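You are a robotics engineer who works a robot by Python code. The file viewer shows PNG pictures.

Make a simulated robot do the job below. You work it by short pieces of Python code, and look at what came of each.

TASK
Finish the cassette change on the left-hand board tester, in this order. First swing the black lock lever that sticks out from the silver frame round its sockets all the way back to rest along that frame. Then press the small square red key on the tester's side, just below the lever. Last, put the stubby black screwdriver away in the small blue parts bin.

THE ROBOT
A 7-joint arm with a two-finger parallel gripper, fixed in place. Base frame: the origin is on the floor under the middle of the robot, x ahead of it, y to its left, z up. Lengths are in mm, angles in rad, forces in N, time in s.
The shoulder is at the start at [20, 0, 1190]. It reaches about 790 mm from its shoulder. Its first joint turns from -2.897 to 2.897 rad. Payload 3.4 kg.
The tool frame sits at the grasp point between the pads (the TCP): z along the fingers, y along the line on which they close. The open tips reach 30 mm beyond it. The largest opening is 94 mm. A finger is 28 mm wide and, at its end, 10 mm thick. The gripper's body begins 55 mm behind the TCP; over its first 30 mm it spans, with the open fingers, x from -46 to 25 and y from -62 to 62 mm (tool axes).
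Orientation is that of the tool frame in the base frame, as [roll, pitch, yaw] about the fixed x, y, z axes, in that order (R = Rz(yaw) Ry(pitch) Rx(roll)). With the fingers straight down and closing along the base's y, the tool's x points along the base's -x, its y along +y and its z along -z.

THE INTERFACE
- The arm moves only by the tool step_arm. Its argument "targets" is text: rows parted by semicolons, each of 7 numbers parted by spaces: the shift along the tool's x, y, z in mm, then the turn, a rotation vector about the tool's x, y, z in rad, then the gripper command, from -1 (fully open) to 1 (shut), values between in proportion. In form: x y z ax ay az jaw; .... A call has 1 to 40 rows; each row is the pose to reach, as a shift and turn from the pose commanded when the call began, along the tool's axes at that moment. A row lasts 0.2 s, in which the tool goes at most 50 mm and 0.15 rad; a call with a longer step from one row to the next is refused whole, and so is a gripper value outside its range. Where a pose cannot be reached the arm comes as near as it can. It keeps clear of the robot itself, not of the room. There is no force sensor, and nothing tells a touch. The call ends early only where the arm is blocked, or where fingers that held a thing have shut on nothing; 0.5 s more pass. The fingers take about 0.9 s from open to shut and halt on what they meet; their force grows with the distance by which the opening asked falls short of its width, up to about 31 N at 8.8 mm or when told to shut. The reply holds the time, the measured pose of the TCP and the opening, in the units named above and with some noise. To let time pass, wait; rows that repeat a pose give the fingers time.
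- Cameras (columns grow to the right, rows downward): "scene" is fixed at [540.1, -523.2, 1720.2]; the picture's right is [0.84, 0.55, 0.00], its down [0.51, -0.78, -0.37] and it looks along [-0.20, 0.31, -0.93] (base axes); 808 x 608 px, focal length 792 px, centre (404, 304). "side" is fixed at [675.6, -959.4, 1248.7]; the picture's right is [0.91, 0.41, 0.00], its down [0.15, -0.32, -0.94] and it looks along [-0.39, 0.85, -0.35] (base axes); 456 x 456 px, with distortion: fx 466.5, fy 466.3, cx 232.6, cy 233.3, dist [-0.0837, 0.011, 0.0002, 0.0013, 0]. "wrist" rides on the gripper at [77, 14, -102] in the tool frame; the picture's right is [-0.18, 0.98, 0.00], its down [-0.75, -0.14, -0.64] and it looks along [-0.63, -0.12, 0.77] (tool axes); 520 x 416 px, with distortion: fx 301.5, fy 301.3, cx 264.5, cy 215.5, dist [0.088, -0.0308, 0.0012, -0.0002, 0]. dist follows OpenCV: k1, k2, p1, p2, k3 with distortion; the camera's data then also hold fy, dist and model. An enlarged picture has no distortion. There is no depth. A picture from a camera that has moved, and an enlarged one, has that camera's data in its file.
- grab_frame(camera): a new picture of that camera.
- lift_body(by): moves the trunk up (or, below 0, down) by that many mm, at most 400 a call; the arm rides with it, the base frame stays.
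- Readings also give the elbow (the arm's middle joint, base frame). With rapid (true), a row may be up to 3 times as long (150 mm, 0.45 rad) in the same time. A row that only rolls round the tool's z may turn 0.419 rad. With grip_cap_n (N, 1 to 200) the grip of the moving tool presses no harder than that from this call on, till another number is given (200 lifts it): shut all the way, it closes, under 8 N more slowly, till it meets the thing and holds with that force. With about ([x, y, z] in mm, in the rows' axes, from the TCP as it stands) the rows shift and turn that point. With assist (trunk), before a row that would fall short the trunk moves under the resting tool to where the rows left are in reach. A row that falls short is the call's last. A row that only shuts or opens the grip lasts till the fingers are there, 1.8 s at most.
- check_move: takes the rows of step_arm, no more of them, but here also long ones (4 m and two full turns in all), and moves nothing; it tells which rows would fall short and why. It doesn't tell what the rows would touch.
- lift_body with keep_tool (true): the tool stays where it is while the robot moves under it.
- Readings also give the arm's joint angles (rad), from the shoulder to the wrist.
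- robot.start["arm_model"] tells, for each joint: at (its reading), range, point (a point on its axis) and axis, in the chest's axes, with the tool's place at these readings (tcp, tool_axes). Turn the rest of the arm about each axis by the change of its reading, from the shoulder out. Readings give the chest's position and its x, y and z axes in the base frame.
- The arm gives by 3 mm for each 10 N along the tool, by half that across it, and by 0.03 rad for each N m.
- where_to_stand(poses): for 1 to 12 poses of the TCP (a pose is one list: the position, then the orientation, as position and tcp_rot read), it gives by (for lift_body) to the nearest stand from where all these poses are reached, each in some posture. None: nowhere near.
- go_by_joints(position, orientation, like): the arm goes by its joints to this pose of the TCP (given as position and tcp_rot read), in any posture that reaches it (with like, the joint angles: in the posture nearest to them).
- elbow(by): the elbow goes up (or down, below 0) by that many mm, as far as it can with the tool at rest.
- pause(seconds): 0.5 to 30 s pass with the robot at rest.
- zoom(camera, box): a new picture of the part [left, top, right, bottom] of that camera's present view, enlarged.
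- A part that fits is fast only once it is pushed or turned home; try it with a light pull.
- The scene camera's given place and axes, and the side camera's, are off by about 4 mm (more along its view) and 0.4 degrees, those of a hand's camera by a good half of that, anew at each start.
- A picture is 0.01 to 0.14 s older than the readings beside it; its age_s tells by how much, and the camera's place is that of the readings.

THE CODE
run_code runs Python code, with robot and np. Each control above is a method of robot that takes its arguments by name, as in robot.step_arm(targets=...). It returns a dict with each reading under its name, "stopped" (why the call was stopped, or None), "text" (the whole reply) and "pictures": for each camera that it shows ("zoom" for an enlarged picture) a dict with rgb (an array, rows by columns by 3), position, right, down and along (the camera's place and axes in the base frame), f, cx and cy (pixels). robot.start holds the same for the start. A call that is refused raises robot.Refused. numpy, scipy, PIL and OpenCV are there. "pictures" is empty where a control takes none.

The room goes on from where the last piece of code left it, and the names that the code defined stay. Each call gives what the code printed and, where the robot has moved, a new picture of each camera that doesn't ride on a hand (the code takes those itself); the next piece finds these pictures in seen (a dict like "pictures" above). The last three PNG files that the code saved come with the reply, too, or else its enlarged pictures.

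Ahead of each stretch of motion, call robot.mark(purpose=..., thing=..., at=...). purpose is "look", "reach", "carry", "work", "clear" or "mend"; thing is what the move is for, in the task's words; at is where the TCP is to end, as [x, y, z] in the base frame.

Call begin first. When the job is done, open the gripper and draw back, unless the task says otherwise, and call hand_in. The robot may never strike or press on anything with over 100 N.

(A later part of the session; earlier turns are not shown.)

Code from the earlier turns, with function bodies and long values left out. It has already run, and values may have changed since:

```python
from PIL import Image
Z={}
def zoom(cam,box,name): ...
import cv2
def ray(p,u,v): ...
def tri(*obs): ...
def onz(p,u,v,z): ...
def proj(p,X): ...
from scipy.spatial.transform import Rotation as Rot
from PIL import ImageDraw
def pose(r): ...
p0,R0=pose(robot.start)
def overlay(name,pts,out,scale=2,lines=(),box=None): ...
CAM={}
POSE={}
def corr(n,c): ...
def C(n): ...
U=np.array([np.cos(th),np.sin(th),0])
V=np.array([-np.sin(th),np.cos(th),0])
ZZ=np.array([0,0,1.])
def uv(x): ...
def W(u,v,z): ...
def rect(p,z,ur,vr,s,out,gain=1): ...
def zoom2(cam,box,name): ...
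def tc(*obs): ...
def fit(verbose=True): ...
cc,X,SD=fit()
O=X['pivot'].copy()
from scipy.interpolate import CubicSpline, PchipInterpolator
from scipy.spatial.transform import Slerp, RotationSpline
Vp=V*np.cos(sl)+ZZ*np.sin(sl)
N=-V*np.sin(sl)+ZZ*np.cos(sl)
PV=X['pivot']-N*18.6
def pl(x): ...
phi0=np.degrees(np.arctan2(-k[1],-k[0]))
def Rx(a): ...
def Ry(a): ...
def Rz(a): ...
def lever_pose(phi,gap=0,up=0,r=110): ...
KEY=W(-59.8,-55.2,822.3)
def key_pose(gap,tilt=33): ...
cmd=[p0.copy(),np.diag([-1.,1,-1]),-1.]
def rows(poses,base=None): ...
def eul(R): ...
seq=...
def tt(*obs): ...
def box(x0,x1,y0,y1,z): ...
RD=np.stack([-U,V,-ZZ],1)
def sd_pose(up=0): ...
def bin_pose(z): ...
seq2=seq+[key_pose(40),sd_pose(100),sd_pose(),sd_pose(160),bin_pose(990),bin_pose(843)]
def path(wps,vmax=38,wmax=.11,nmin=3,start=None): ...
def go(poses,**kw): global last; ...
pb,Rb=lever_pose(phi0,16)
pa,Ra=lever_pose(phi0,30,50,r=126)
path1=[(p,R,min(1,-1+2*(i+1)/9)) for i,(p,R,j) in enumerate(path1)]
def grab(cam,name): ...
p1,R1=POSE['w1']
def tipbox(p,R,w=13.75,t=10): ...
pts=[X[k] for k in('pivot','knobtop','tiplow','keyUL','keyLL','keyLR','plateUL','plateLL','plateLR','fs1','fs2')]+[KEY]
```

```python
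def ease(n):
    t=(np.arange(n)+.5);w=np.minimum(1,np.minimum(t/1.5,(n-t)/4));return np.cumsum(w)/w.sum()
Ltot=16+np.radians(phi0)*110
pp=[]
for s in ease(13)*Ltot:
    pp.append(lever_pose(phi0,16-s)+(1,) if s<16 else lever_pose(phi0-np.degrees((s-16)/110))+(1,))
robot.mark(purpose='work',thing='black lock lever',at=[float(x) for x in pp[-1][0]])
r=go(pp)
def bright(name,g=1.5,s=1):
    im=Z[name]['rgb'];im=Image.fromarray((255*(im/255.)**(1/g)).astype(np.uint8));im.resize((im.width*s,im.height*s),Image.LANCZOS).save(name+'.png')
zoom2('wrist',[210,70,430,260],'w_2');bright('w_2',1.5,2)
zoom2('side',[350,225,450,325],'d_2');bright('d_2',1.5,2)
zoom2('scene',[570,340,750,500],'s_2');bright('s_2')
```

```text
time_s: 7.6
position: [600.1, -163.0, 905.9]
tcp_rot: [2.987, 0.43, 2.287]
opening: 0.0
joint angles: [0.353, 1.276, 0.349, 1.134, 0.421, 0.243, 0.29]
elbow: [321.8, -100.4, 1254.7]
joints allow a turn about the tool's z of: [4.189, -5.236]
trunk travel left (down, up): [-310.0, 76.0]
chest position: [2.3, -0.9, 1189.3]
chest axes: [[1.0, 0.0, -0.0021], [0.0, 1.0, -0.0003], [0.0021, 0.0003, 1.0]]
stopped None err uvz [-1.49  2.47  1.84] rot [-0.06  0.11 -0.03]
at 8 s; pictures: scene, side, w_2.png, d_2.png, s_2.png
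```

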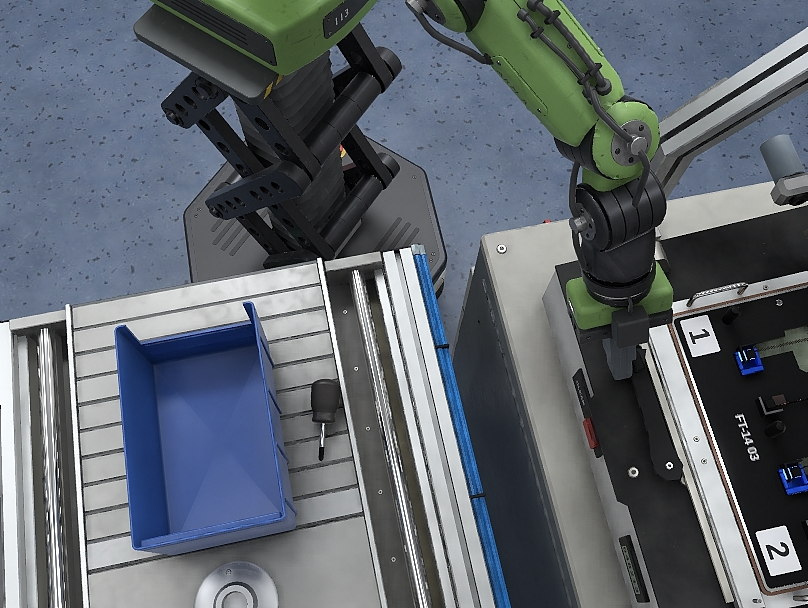

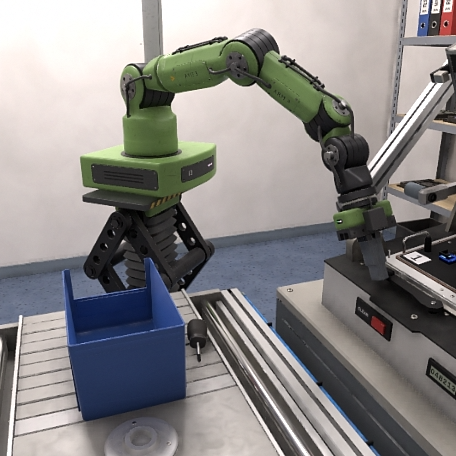

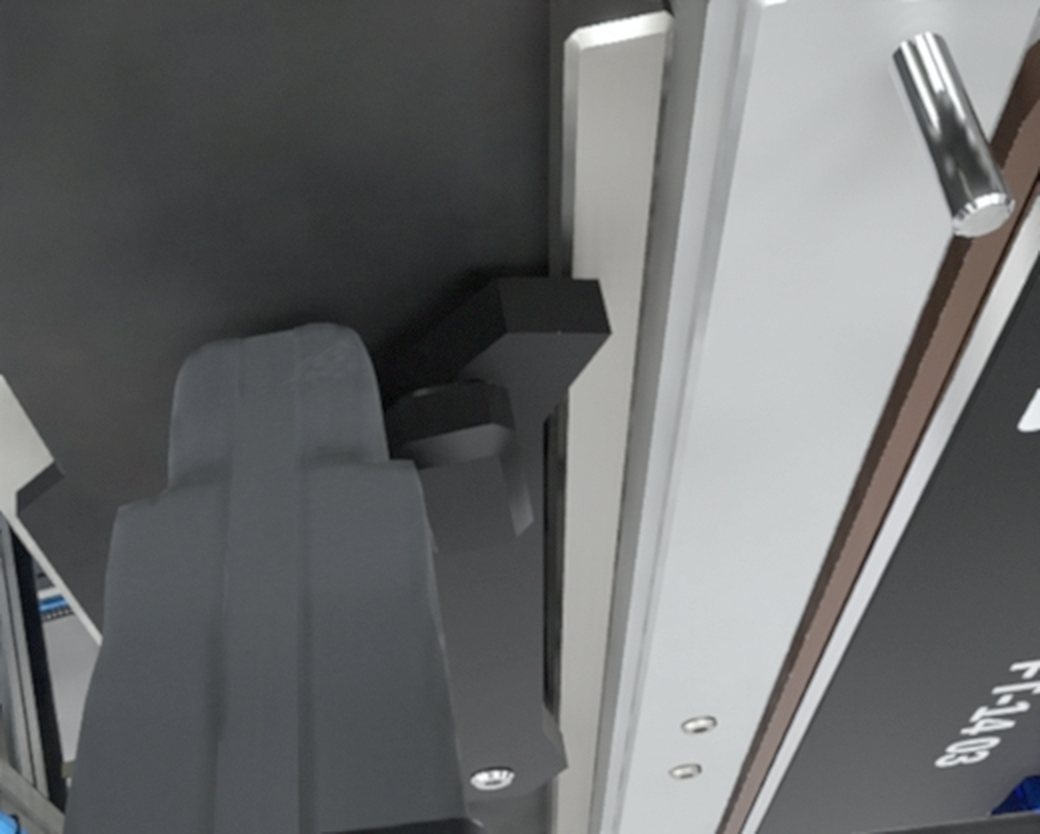

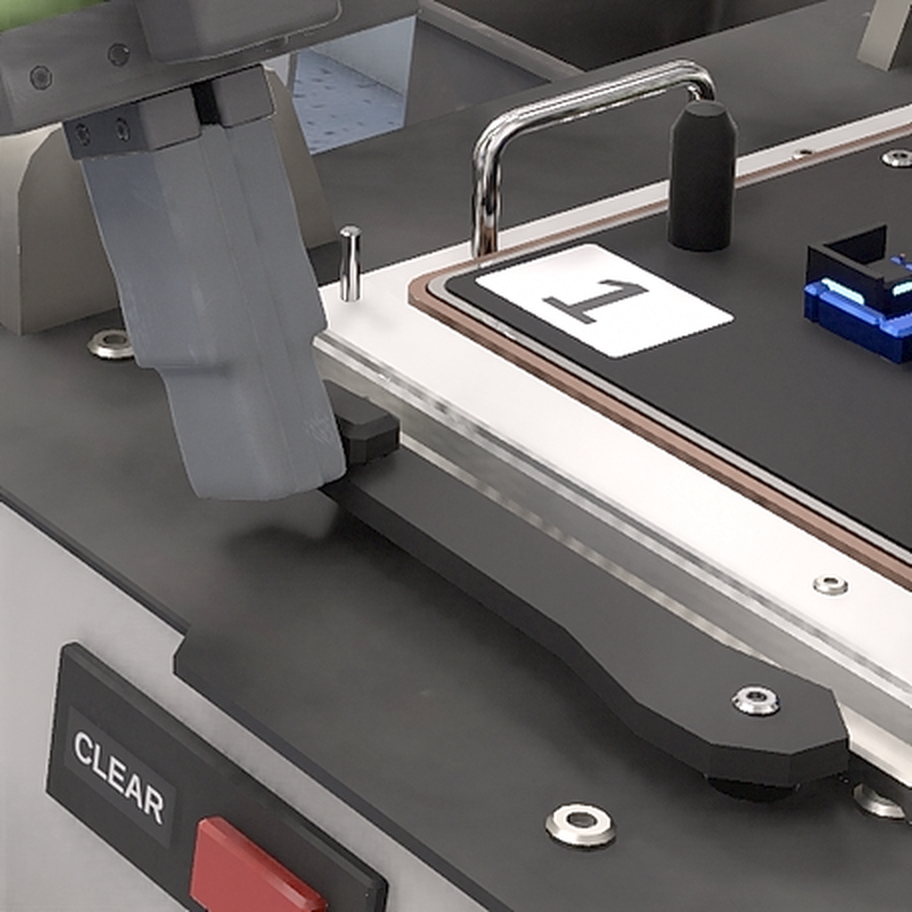

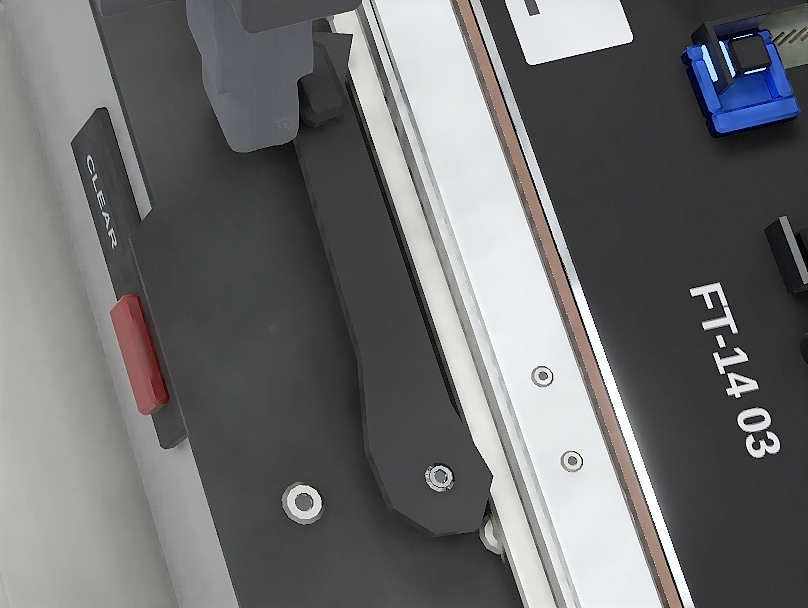

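```python
def onpl(n,u,v,h):
    o,d=ray(C(n),u,v);t=(h-(o-PV)@N)/(d@N);return pl(o+t*d)
def rectp(n,h,ur,vr,s,gain=1.8):
    p=C(n);us=np.arange(ur[0],ur[1],1/s);vs=np.arange(vr[0],vr[1],1/s)
    vv,uu=np.meshgrid(vs,us)
    pts=PV+uu.reshape(-1,1)*U+vv.reshape(-1,1)*Vp+h*N
    m=proj(p,pts).reshape(len(us),len(vs),2).astype(np.float32)
    im=cv2.remap(p['rgb'],m[...,0]-.5,m[...,1]-.5,cv2.INTER_CUBIC)
    im=Image.fromarray((255*(im/255.)**(1/gain)).astype(np.uint8));d=ImageDraw.Draw(im)
    d.line([(-vr[0]*s,0),(-vr[0]*s,im.height)],fill='yellow')
    for u in range(int(np.ceil(ur[0]/10))*10,ur[1],10):
        for v in range(int(np.ceil(vr[0]/10))*10,vr[1],10):
            x,y=(v-vr[0])*s,(u-ur[0])*s;d.ellipse([x-1,y-1,x+1,y+1],fill='red')
    return np.array(im)
Image.fromarray(np.hstack([rectp('s_2',h,(-145,25),(-35,35),6) for h in(16.8,27.2)])).save('a.png')
def camtcp(n):
    p=Z[n];B=np.stack([p['right'],p['down'],p['along']],1);q=Z['wrist0'];B0=np.stack([q['right'],q['down'],q['along']],1)
    R=B@B0.T@np.diag([-1.,1,-1]);return p['position']-R@np.array([77,14,-102]),R
pc,Rc=camtcp('w_2');print(pl(pc+30*Rc[:,2]),pl(cmd[0]+30*cmd[1][:,2]))
for n,a in(('w_1',(769/2,314/2)),('w_2',(610/2,333/2))):
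    k=onpl(n,*a,17);print(k,np.degrees(np.arctan2(-k[1],-k[0])))
print(onpl('s_key',332,97,17),onpl('s_2',352,35,17))
```

```text
[-110.01  -15.54   12.28] [-110.    -17.     10.92]
[-113.24  -61.35   17.  ] 28.44708543629137
[-129.08   18.88   17.  ] -8.319498166883129
[-113.13  -59.86   17.  ] [-127.11   15.87   17.  ]
at 8 s; pictures: a.png
```

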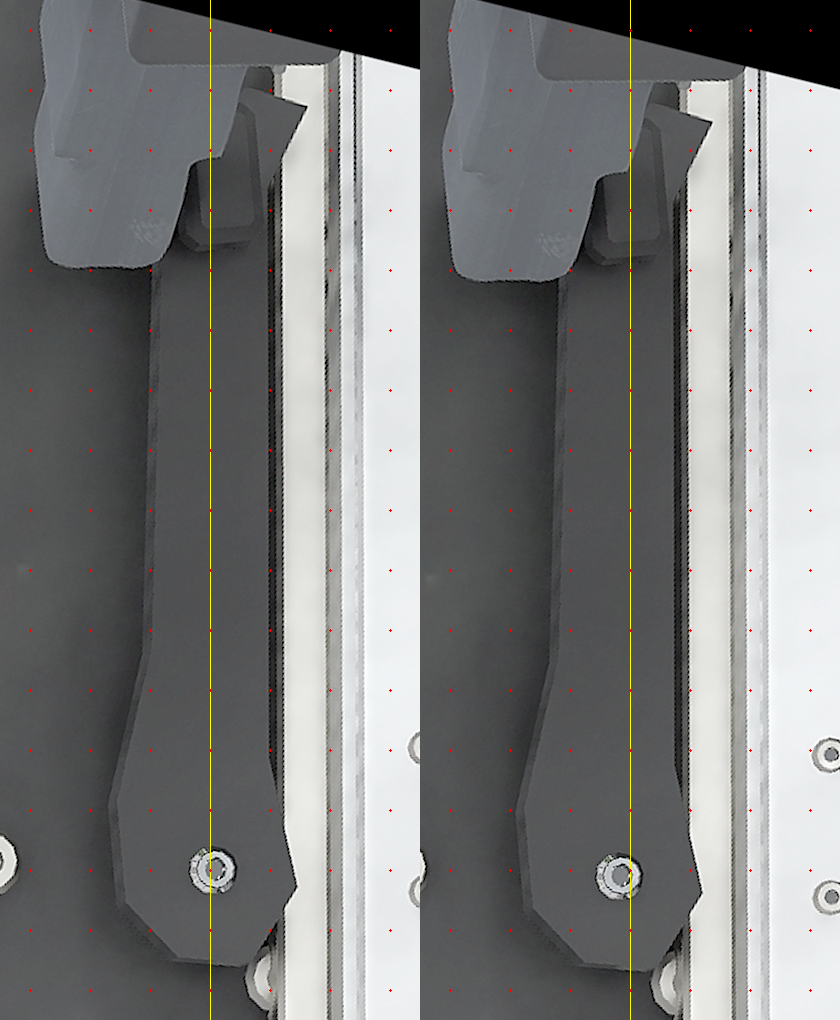

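```python
pp=[lever_pose(0,-1.5)+(1,),lever_pose(0,-3)+(1,)]
robot.mark(purpose='work',thing='black lock lever',at=[float(x) for x in pp[-1][0]])
r=go(pp)
zoom2('wrist',[210,70,430,260],'w_3');bright('w_3',1.5,2)
zoom2('side',[350,225,450,325],'d_3');bright('d_3',1.5,2)
zoom2('scene',[570,340,750,500],'s_3');bright('s_3')
pc,Rc=camtcp('w_3');print(pl(pc+30*Rc[:,2]),pl(cmd[0]+30*cmd[1][:,2]))
```

```text
time_s: 8.2
position: [603.0, -162.9, 905.4]
tcp_rot: [2.988, 0.427, 2.29]
opening: 0.0
joint angles: [0.344, 1.283, 0.347, 1.117, 0.422, 0.255, 0.288]
elbow: [322.1, -96.9, 1249.5]
joints allow a turn about the tool's z of: [4.189, -5.236]
trunk travel left (down, up): [-310.0, 76.0]
chest position: [2.4, -1.0, 1189.3]
chest axes: [[1.0, 0.0, -0.0022], [0.0, 1.0, -0.0002], [0.0022, 0.0002, 1.0]]
stopped None err uvz [0.48 1.63 0.93] rot [-0.08  0.3  -0.16]
[-110.6   -12.67   11.36] [-110.    -14.     10.92]
at 8 s; pictures: scene, side, w_3.png, d_3.png, s_3.png
```

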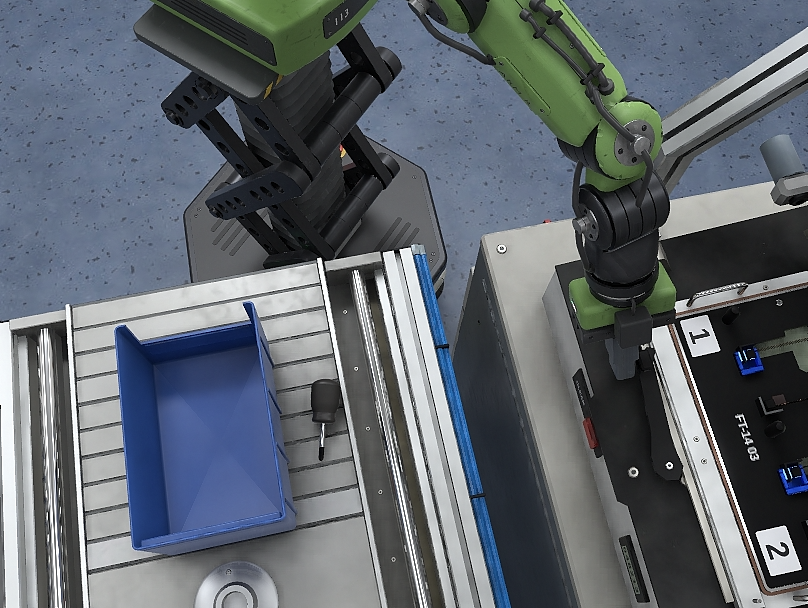

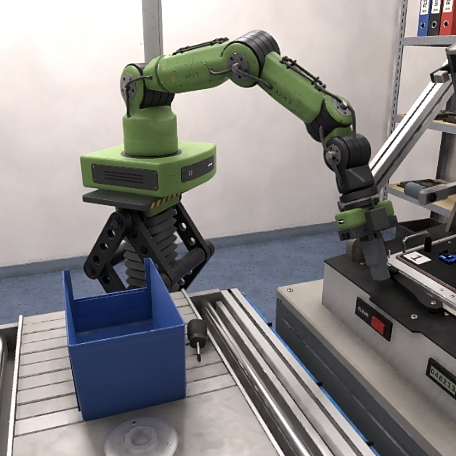

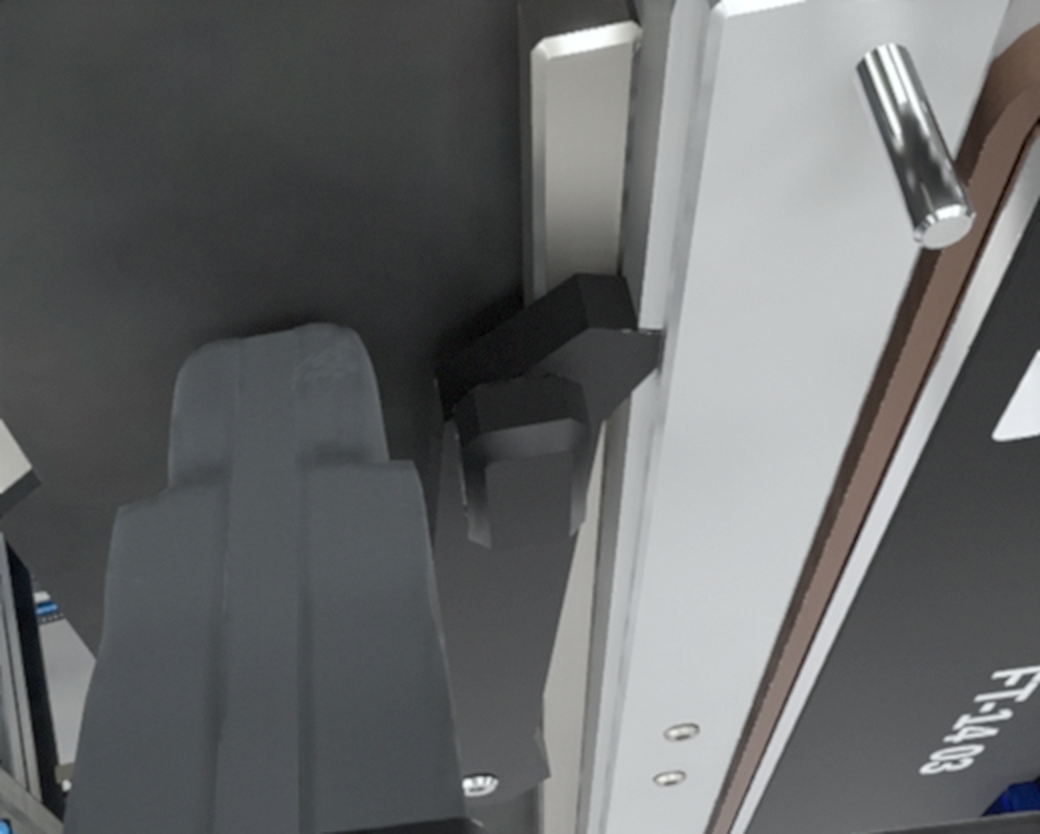

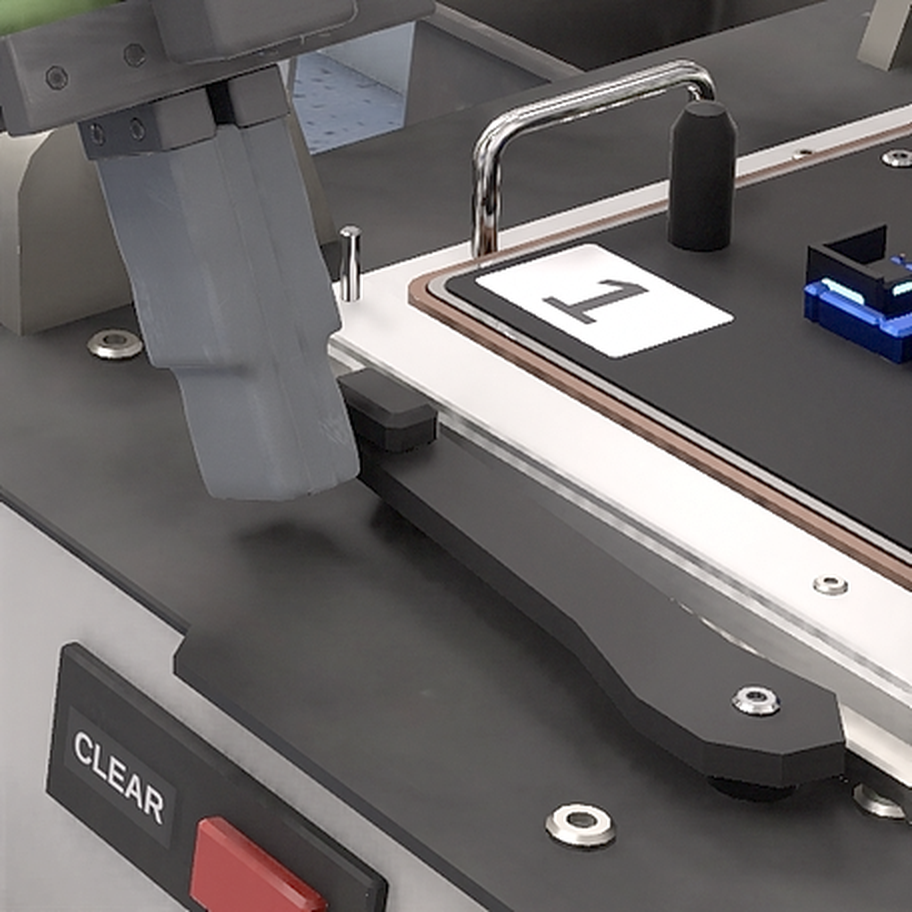

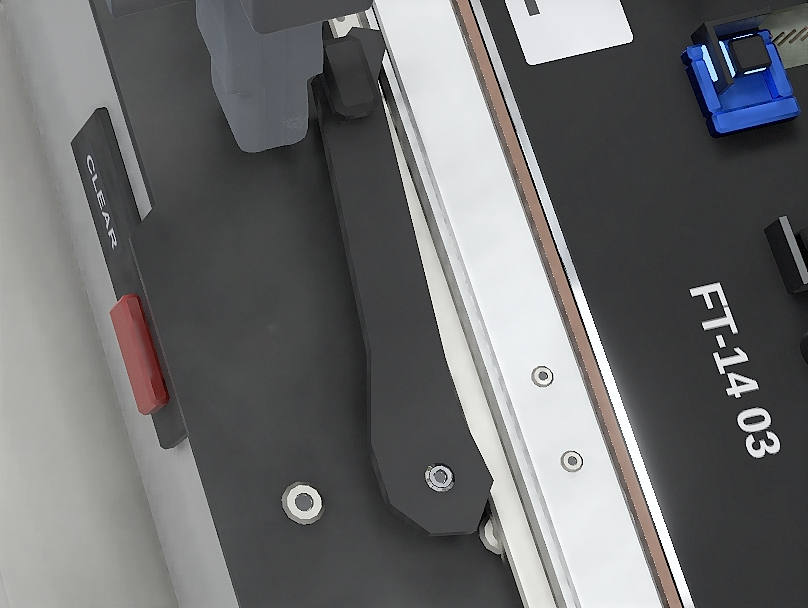

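```python
kw=[lever_pose(0,48,2)+(1,)]
pk,Rk=key_pose(14)
Rm=Slerp([0,1],Rot.from_matrix([cmd[1],Rk]))
def tip_pose(u,v,z,R):return W(u,v,z)-R@np.array([0,10,30]),R
wps=[tip_pose(-98,-60,876,Rm(.3).as_matrix())+(1,),tip_pose(-78,-76,852,Rm(.7).as_matrix())+(1,),(pk,Rk,1)]
pp=path(wps,vmax=22,wmax=.09)
GP=np.array([[x,y*s,z] for x in(-14,14) for s in(-1,1) for y,z in[(10,30),(10,15),(15,2),(15,-15),(16,-30),(16,-45)]]+[[x,y,z] for x in(-25,25) for y in(-52,52) for z in(-55,-100)]+[[-46,y,-58] for y in(-18,18)]+[[77+a,14+b,-102+c] for a in(-20,20) for b in(-20,20) for c in(-20,20)],float)
def clr(p,R):
    q=np.array([uv(p+R@g) for g in GP]);n=np.array([pl(p+R@g)[2] for g in GP])
    return np.min(np.maximum(-57-q[:,1],n))
prev=cmd
for p,R,j in pp:
    print(uv(p+R@[0,10,30]),round(clr((p+prev[0])/2,Slerp([0,1],Rot.from_matrix([prev[1],R]))(.5).as_matrix()),1),round(clr(p,R),1));prev=(p,R)
assert min(clr(p,R) for p,R,j in pp)>4.5
c=robot.check_move(targets=rows(pp))['text'];print(c);assert 'every row' in c
robot.mark(purpose='reach',thing='small square red key',at=[float(x) for x in pk])
r=go(pp)
zoom2('wrist',[190,80,390,260],'w_4');
zoom2('side',[335,275,415,355],'d_4');
zoom2('scene',[530,330,710,490],'s_4');
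pc,Rc=camtcp('w_4');print(uv(pc+Rc@[0,10,30]),uv(cmd[0]+cmd[1]@[0,10,30]))
pts=[X[k] for k in('keyUL','keyLL','keyLR','plateUL','plateLL','plateLR')]+[KEY]
for n,f in(('w_4','a'),('d_4','b'),('s_4','c')):
    overlay(C(n),pts,f+'.png',2 if f!='c' else 1,tipbox(pc,Rc))
    im=np.array(Image.open(f+'.png'));Image.fromarray((255*(im/255.)**(1/1.4)).astype(np.uint8)).save(f+'.png')
```

```text
[-109.78   -7.93  878.98] 5.3 5.7
[-108.46  -22.08  878.88] 6.4 7.2
[-104.55  -42.14  878.04] 7.8 8.4
[-99.34 -57.21 876.47] 9.7 10.0
[-92.22 -68.3  870.89] 7.9 10.9
[-82.19 -75.63 857.83] 14.6 18.4
[-72.5  -74.91 843.88] 18.1 17.8
[-65.51 -72.62 832.4 ] 16.7 15.6
[-61.24 -70.23 824.89] 14.4 13.2
[-59.8 -69.2 822.3] 12.7 12.2
every row is in reach
time_s: 10.7
position: [584.4, -257.4, 842.5]
tcp_rot: [2.567, 0.491, 2.352]
opening: 0.0
joint angles: [0.764, 1.555, 0.365, 0.958, -0.237, 0.183, -0.103]
elbow: [260.9, -215.5, 1163.3]
joints allow a turn about the tool's z of: [4.712, -5.061]
trunk travel left (down, up): [-310.0, 76.0]
chest position: [1.9, -1.5, 1190.0]
chest axes: [[1.0, 0.0, -0.0017], [0.0, 1.0, 0.0005], [0.0017, -0.0005, 1.0]]
stopped None err uvz [ 0.94 -0.72  2.79] rot [ 0.05 -0.08 -0.12]
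[-58.5  -69.98 825.46] [-59.8 -69.2 822.3]
at 11 s; pictures: scene, side, a.png, b.png, c.png
```

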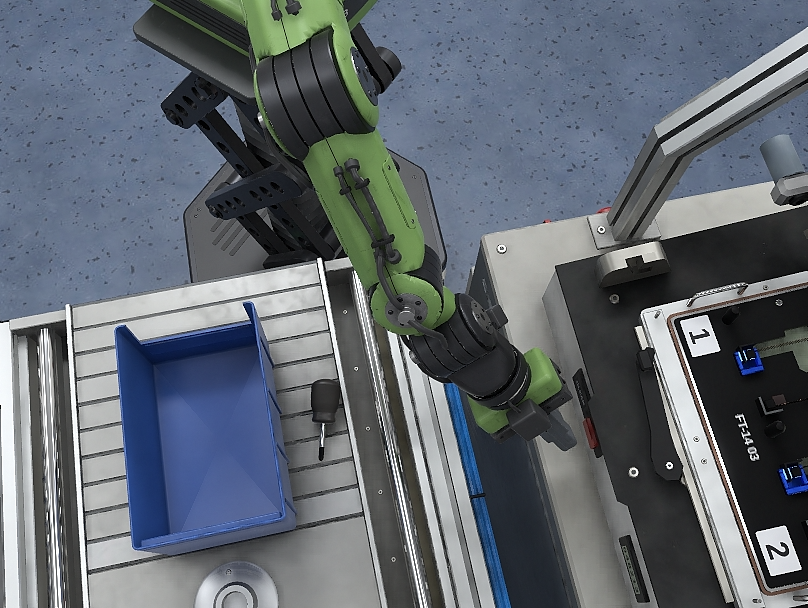

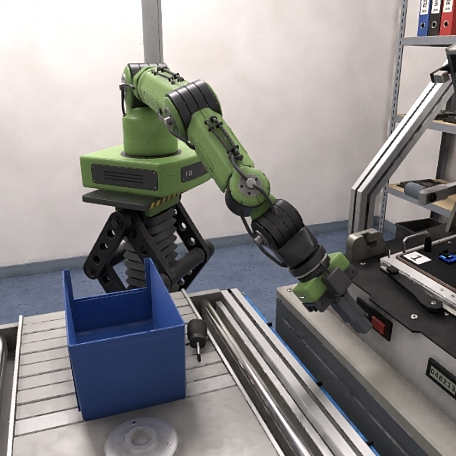

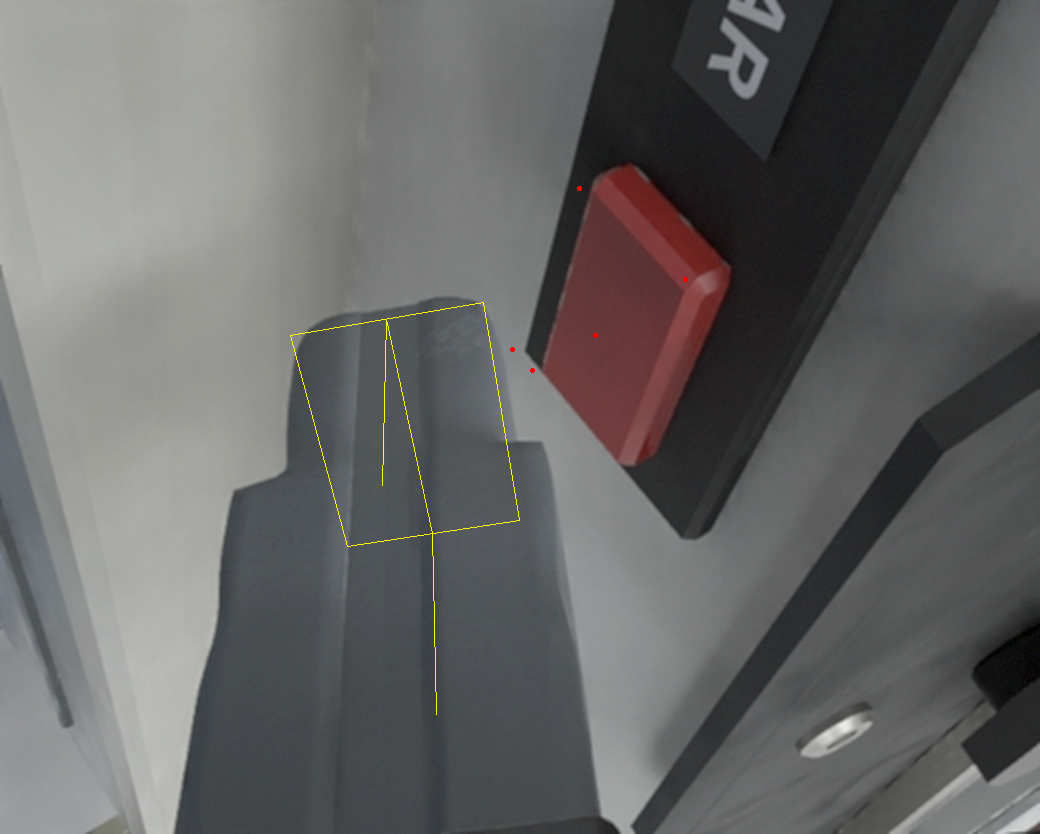

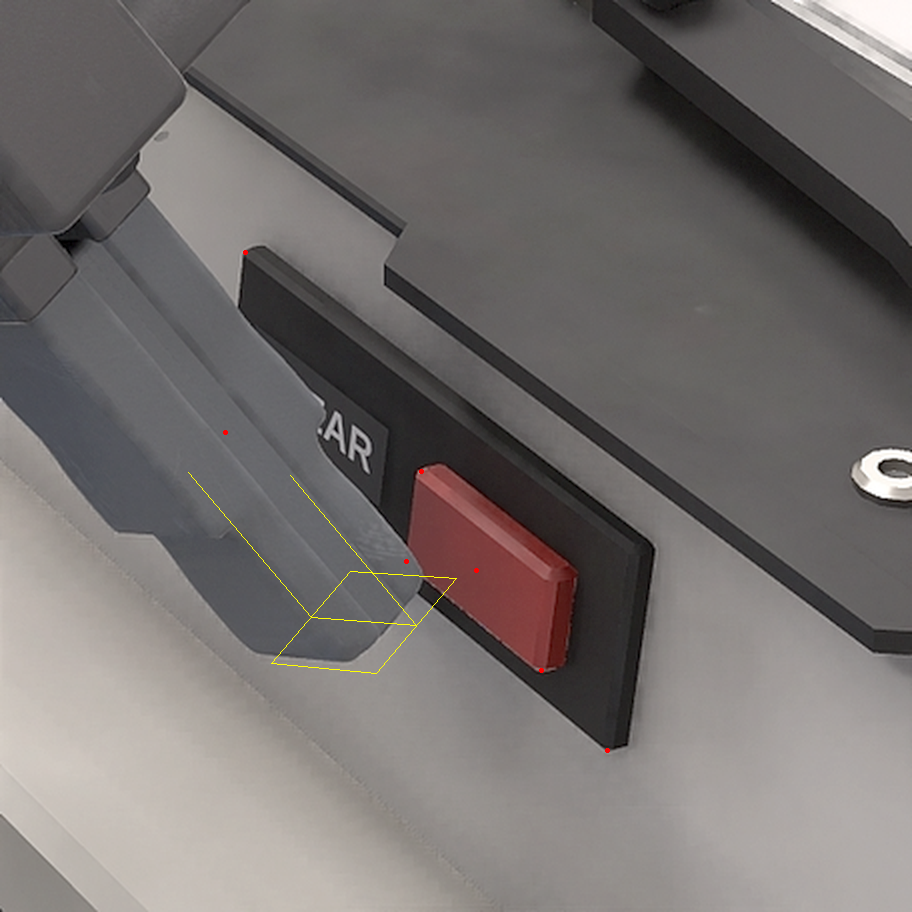

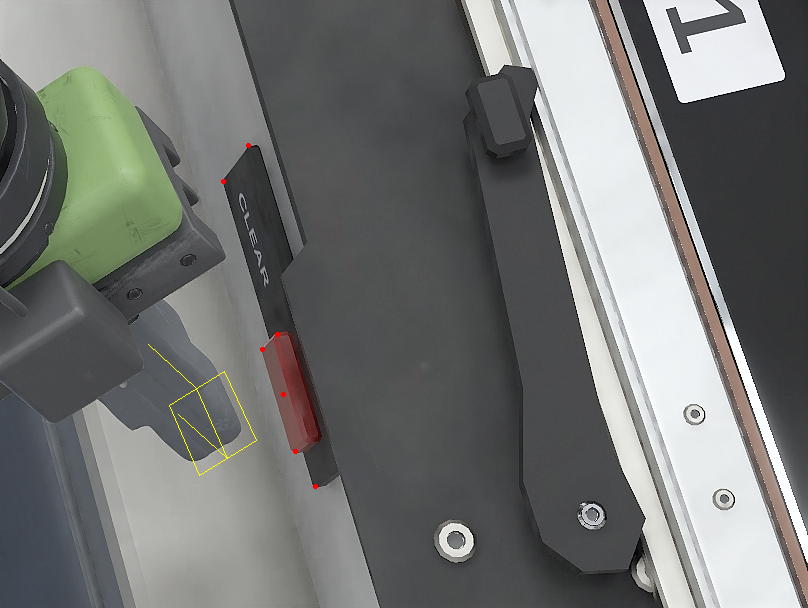

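```python
pp=[]
for g,dz in((9,-1.5),(2,-2.5),(-3,-2.5),(-6,-2.5),(-8,-2.5)):
    p,R=key_pose(g);pp.append((p+dz*ZZ,R,1))
robot.mark(purpose='work',thing='small square red key',at=[float(x) for x in pp[-1][0]])
r=go(pp)
zoom2('wrist',[190,80,390,260],'w_5');bright('w_5',1.4,2)
zoom2('side',[335,275,415,355],'d_5');bright('d_5',1.4,2)
zoom2('scene',[555,360,635,465],'s_5');bright('s_5',1.4)
pc,Rc=camtcp('w_5');print(uv(pc+Rc@[0,10,30]),uv(cmd[0]+cmd[1]@[0,10,30]))
```

```text
time_s: 11.8
position: [598.0, -243.6, 839.7]
tcp_rot: [2.572, 0.489, 2.353]
opening: 0.0
joint angles: [0.717, 1.578, 0.377, 0.904, -0.208, 0.197, -0.079]
elbow: [271.6, -204.3, 1158.9]
joints allow a turn about the tool's z of: [4.712, -5.061]
trunk travel left (down, up): [-310.0, 76.0]
chest position: [1.4, -1.7, 1190.0]
chest axes: [[1.0, -0.0002, -0.0013], [0.0002, 1.0, 0.0007], [0.0013, -0.0007, 1.0]]
stopped None err uvz [ 0.7  -3.34  2.49] rot [ 0.31  0.04 -0.1 ]
[-59.16 -50.49 821.32] [-59.8 -47.2 819.8]
at 12 s; pictures: scene, side, w_5.png, d_5.png, s_5.png
```

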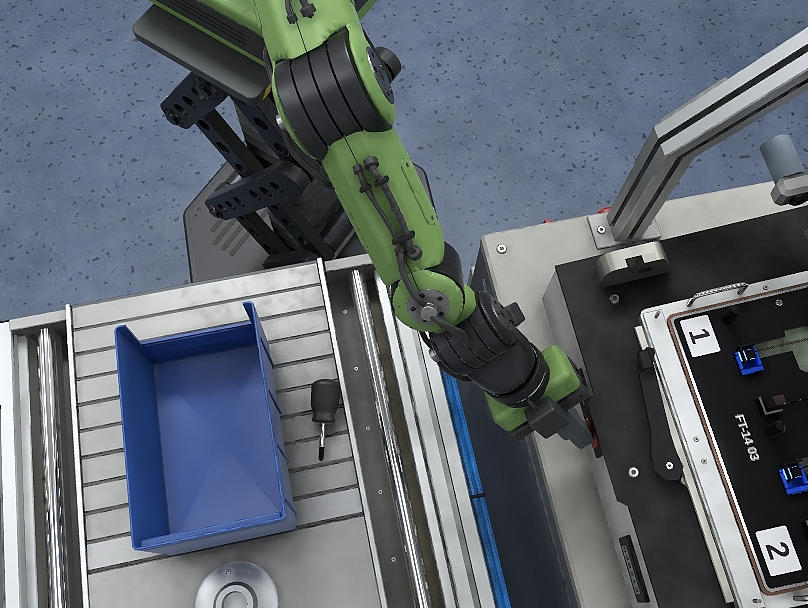

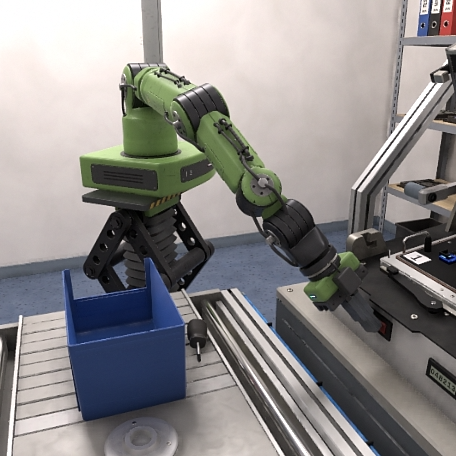

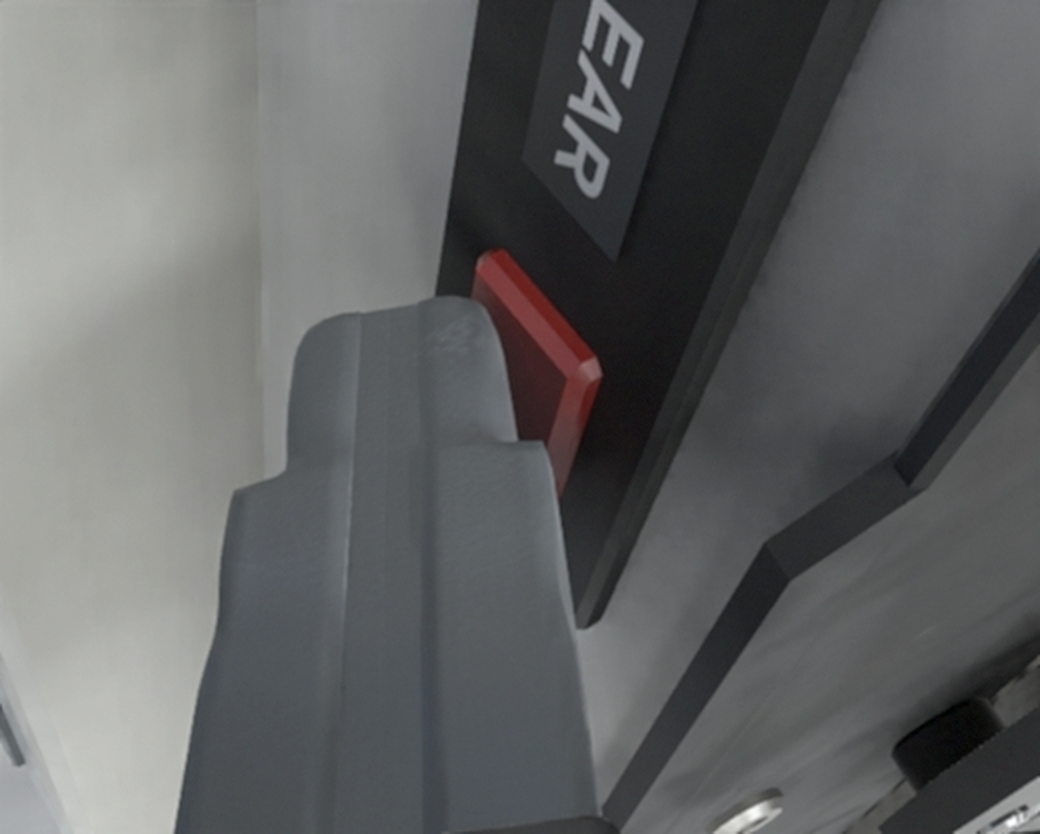

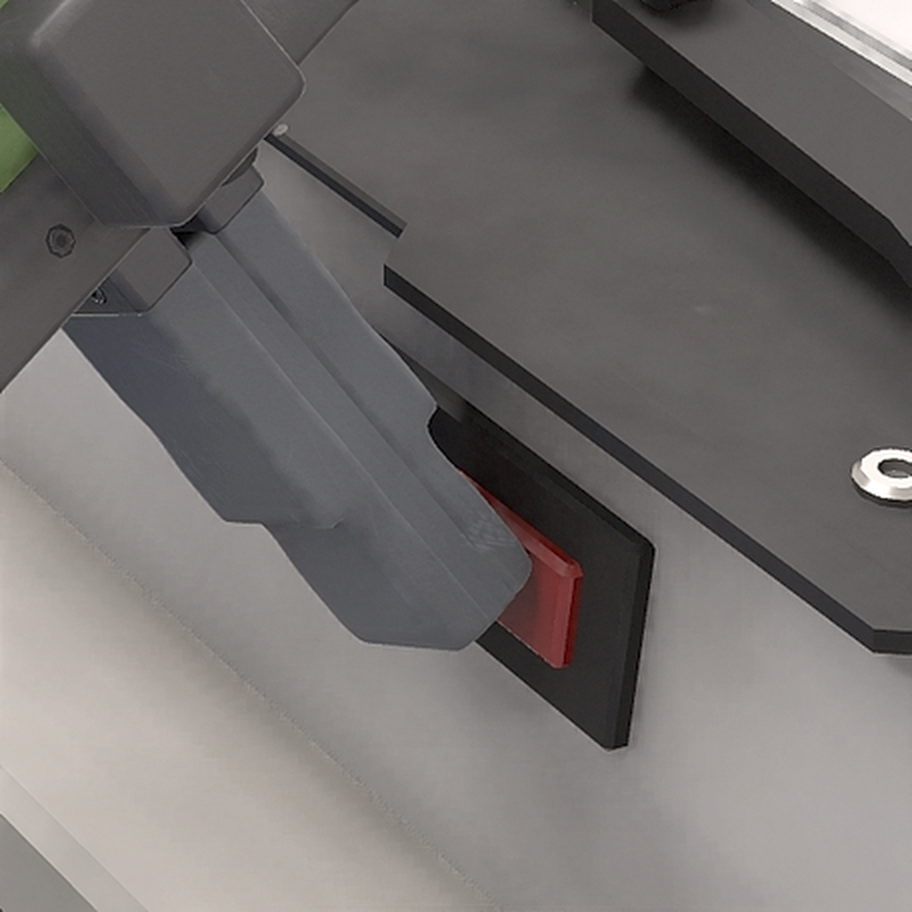

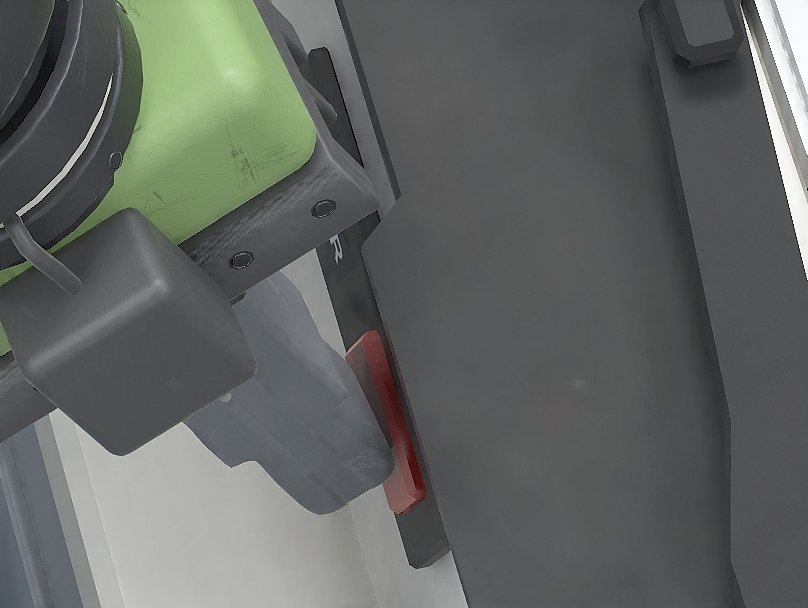

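```python
def jaw(mm):return 1-2*mm/94
ps,Rs=sd_pose(45)
Rm=Slerp([0,1],Rot.from_matrix([cmd[1],Rs]))
wps=[tip_pose(-64,-85,832,Rm(.06).as_matrix())+(1,),tip_pose(-105,-190,872,Rm(.5).as_matrix())+(jaw(30),),tip_pose(-155,-305,872,Rm(.93).as_matrix())+(jaw(54),),(ps,Rs,jaw(54))]
pp=path(wps,vmax=36,wmax=.115)
pp=[(p,R,float(np.interp(i,[1,6],[1,jaw(54)]))) for i,(p,R,j) in enumerate(pp)]
for p,R,j in pp:
    q=np.array([uv(p+R@g) for g in GP]);print(uv(p+R@[0,0,30]),round(j,2),q[:,2].min().round(1),q[:,1].min().round(1))
c=robot.check_move(targets=rows(pp+[sd_pose()+(0,)]))['text'];print(c);assert 'every row' in c
robot.mark(purpose='reach',thing='stubby black screwdriver',at=[float(x) for x in sd_pose()[0]])
r=go(pp)
zoom2('wrist',[120,60,420,300],'w_6');
zoom2('side',[150,270,260,380],'d_6');
zoom2('scene',[220,310,440,475],'s_6');
pc,Rc=camtcp('w_6');print(uv(pc+Rc@[0,0,30]),uv(cmd[0]+cmd[1]@[0,0,30]))
def fingers(p,R,o):
    return [[p+R@np.array(q) for q in[(-14,s*o/2,30),(14,s*o/2,30),(14,s*(o/2+10),30),(-14,s*(o/2+10),30),(-14,s*o/2,30)]] for s in(-1,1)]
pts=[X[k] for k in('sdtip','sdblk','sdsh')]+[W(-166,-343.5,813)]
for n,f in(('w_6','a'),('d_6','b'),('s_6','c')):
    overlay(C(n),pts,f+'.png',2 if f!='c' else 1,fingers(pc,Rc,r['opening'])+fingers(*sd_pose(),r['opening']))
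    im=np.array(Image.open(f+'.png'));Image.fromarray((255*(im/255.)**(1/1.3)).astype(np.uint8)).save(f+'.png')
```

```text
[-57.76 -62.54 817.18] 1.0 805.9 -176.5
[-60.1  -83.03 823.77] 1.0 812.8 -195.2
[ -66.92 -114.33  836.26] 0.77 826.2 -221.6
[ -78.47 -143.64  851.36] 0.54 842.7 -243.1
[ -92.6  -172.75  864.28] 0.31 857.3 -262.5
[-106.76 -203.26  869.83] 0.08 864.6 -283.4
[-122.12 -236.57  870.99] -0.15 867.4 -306.8
[-138.44 -270.96  871.9 ] -0.15 870.1 -331.0
[-152.84 -303.65  872.47] -0.15 871.6 -356.3
[-160.43 -324.46  868.19] -0.15 867.2 -374.0
[-163.98 -335.84  855.96] -0.15 854.9 -383.8
[-165.05 -339.54  851.79] -0.15 850.7 -387.0
every row is in reach
time_s: 14.7
position: [343.8, -357.7, 882.9]
tcp_rot: [-3.034, 0.0, 2.115]
opening: 54.3
joint angles: [0.805, 1.19, 0.072, 1.344, 0.209, 0.623, 0.127]
elbow: [240.2, -223.6, 1277.9]
joints allow a turn about the tool's z of: [3.665, -4.189]
trunk travel left (down, up): [-310.0, 76.0]
chest position: [1.7, -1.6, 1190.0]
chest axes: [[1.0, 0.0, -0.0015], [0.0, 1.0, 0.0006], [0.0015, -0.0006, 1.0]]
stopped None err uvz [-1.74  0.27  1.28] rot [0.16 0.   0.02]
[-165.39 -341.85  852.55] [-165.05 -339.54  851.79]
at 15 s; pictures: scene, side, a.png, b.png, c.png
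```

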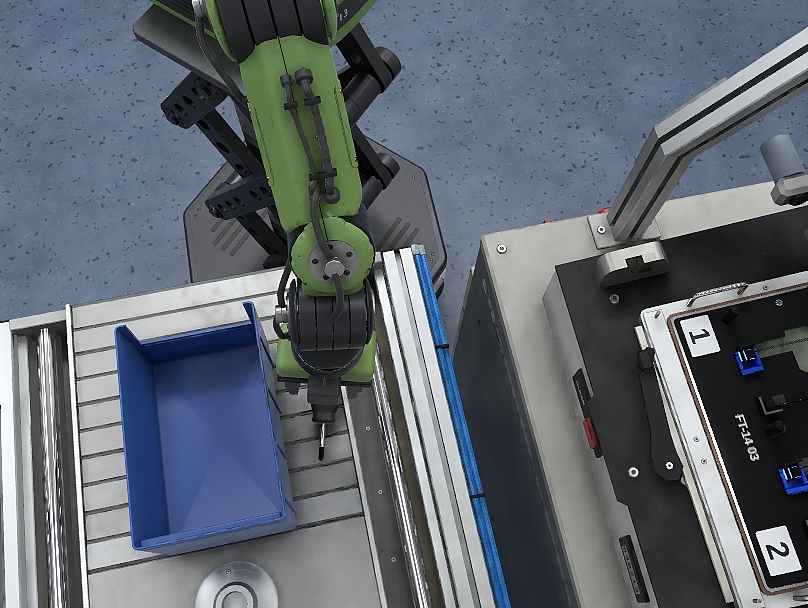

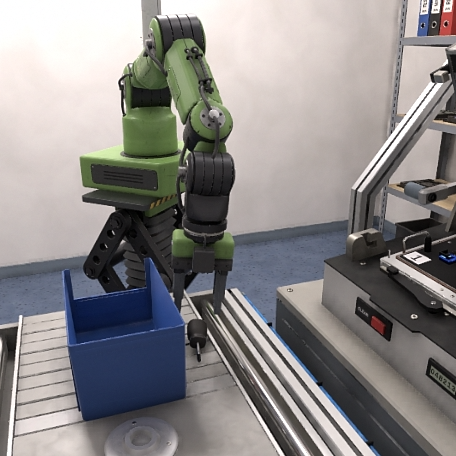

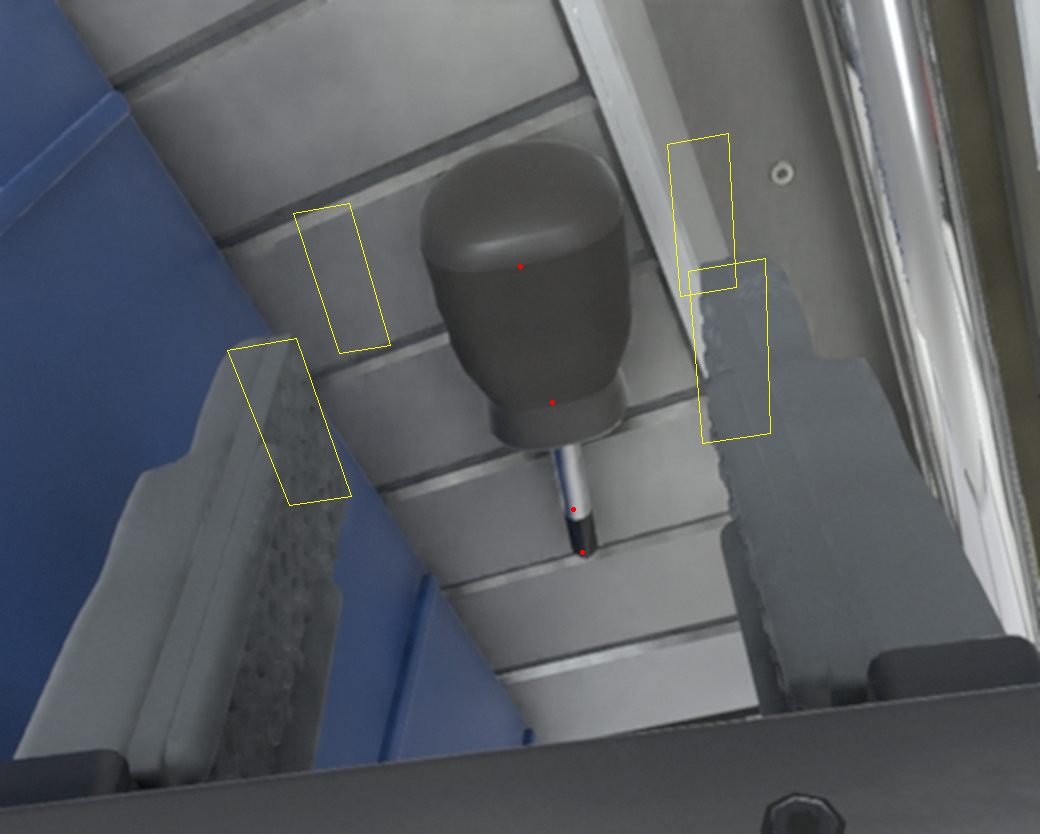

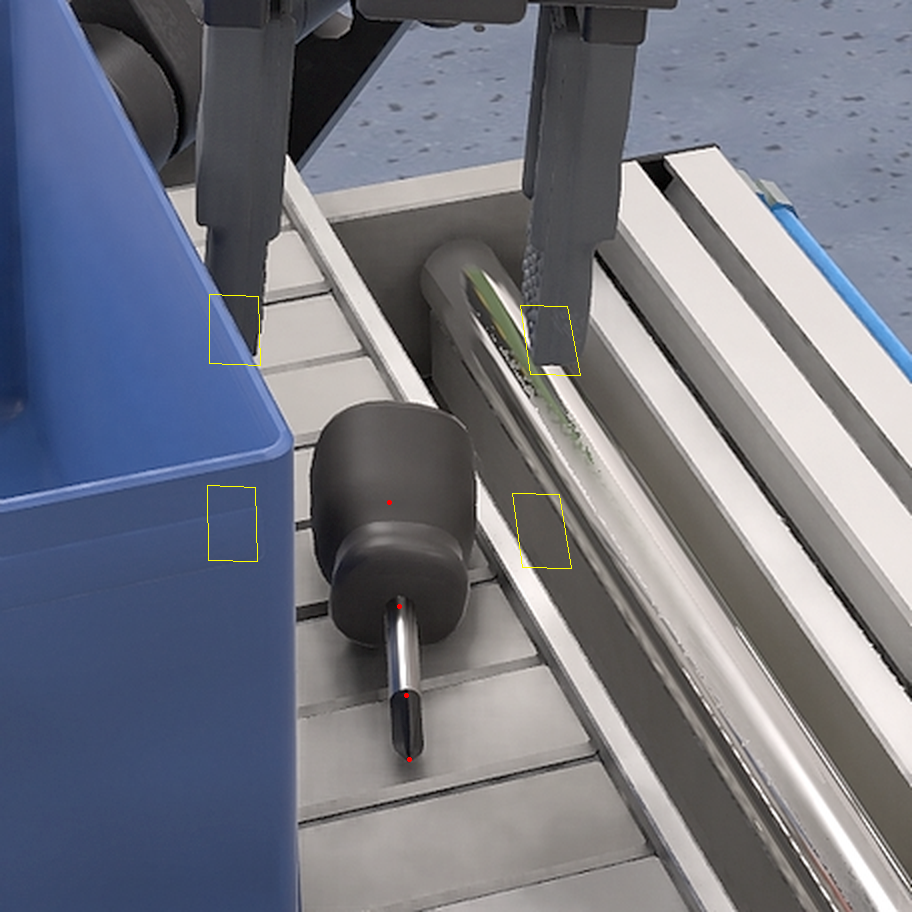

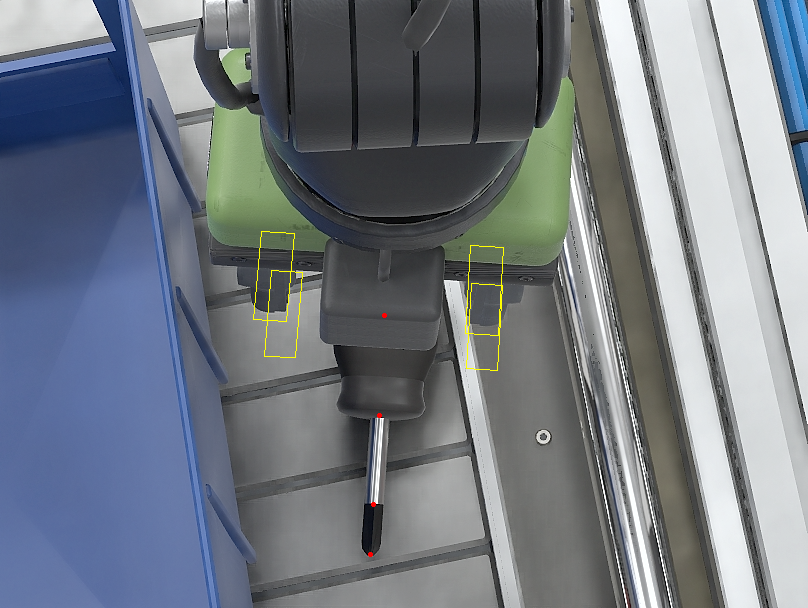

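```python
off=2.5*U+0.8*V-0.7*ZZ
pg,Rg=sd_pose();pg=pg+off
pp=[(cmd[0]+(pg-cmd[0])*s,Rg,jaw(54)) for s in(.2,.55,.82,.96,1)]+[(pg,Rg,1)]
robot.mark(purpose='reach',thing='stubby black screwdriver',at=[float(x) for x in pg])
r=go(pp)
zoom2('wrist',[120,60,420,300],'w_7');bright('w_7',1.3,2)
zoom2('side',[150,270,260,380],'d_7');bright('d_7',1.3,2)
pc,Rc=camtcp('w_7');print(uv(pc+Rc@[0,0,30]),uv(cmd[0]+cmd[1]@[0,0,30]))
```

```text
time_s: 17.1
position: [343.5, -363.0, 838.0]
tcp_rot: [-3.036, -0.002, 2.117]
opening: 33.8
joint angles: [0.808, 1.312, 0.063, 1.251, 0.195, 0.595, 0.126]
elbow: [242.1, -227.5, 1239.3]
joints allow a turn about the tool's z of: [3.84, -4.363]
trunk travel left (down, up): [-310.0, 76.0]
chest position: [1.7, -1.6, 1190.0]
chest axes: [[1.0, 0.0001, -0.0015], [-0.0001, 1.0, 0.0006], [0.0015, -0.0006, 1.0]]
stopped None err uvz [0.41 0.11 1.83] rot [ 0.05  0.1  -0.11]
[-162.89 -343.33  809.07] [-163.65 -343.31  806.33]
at 17 s; pictures: scene, side, w_7.png, d_7.png
```

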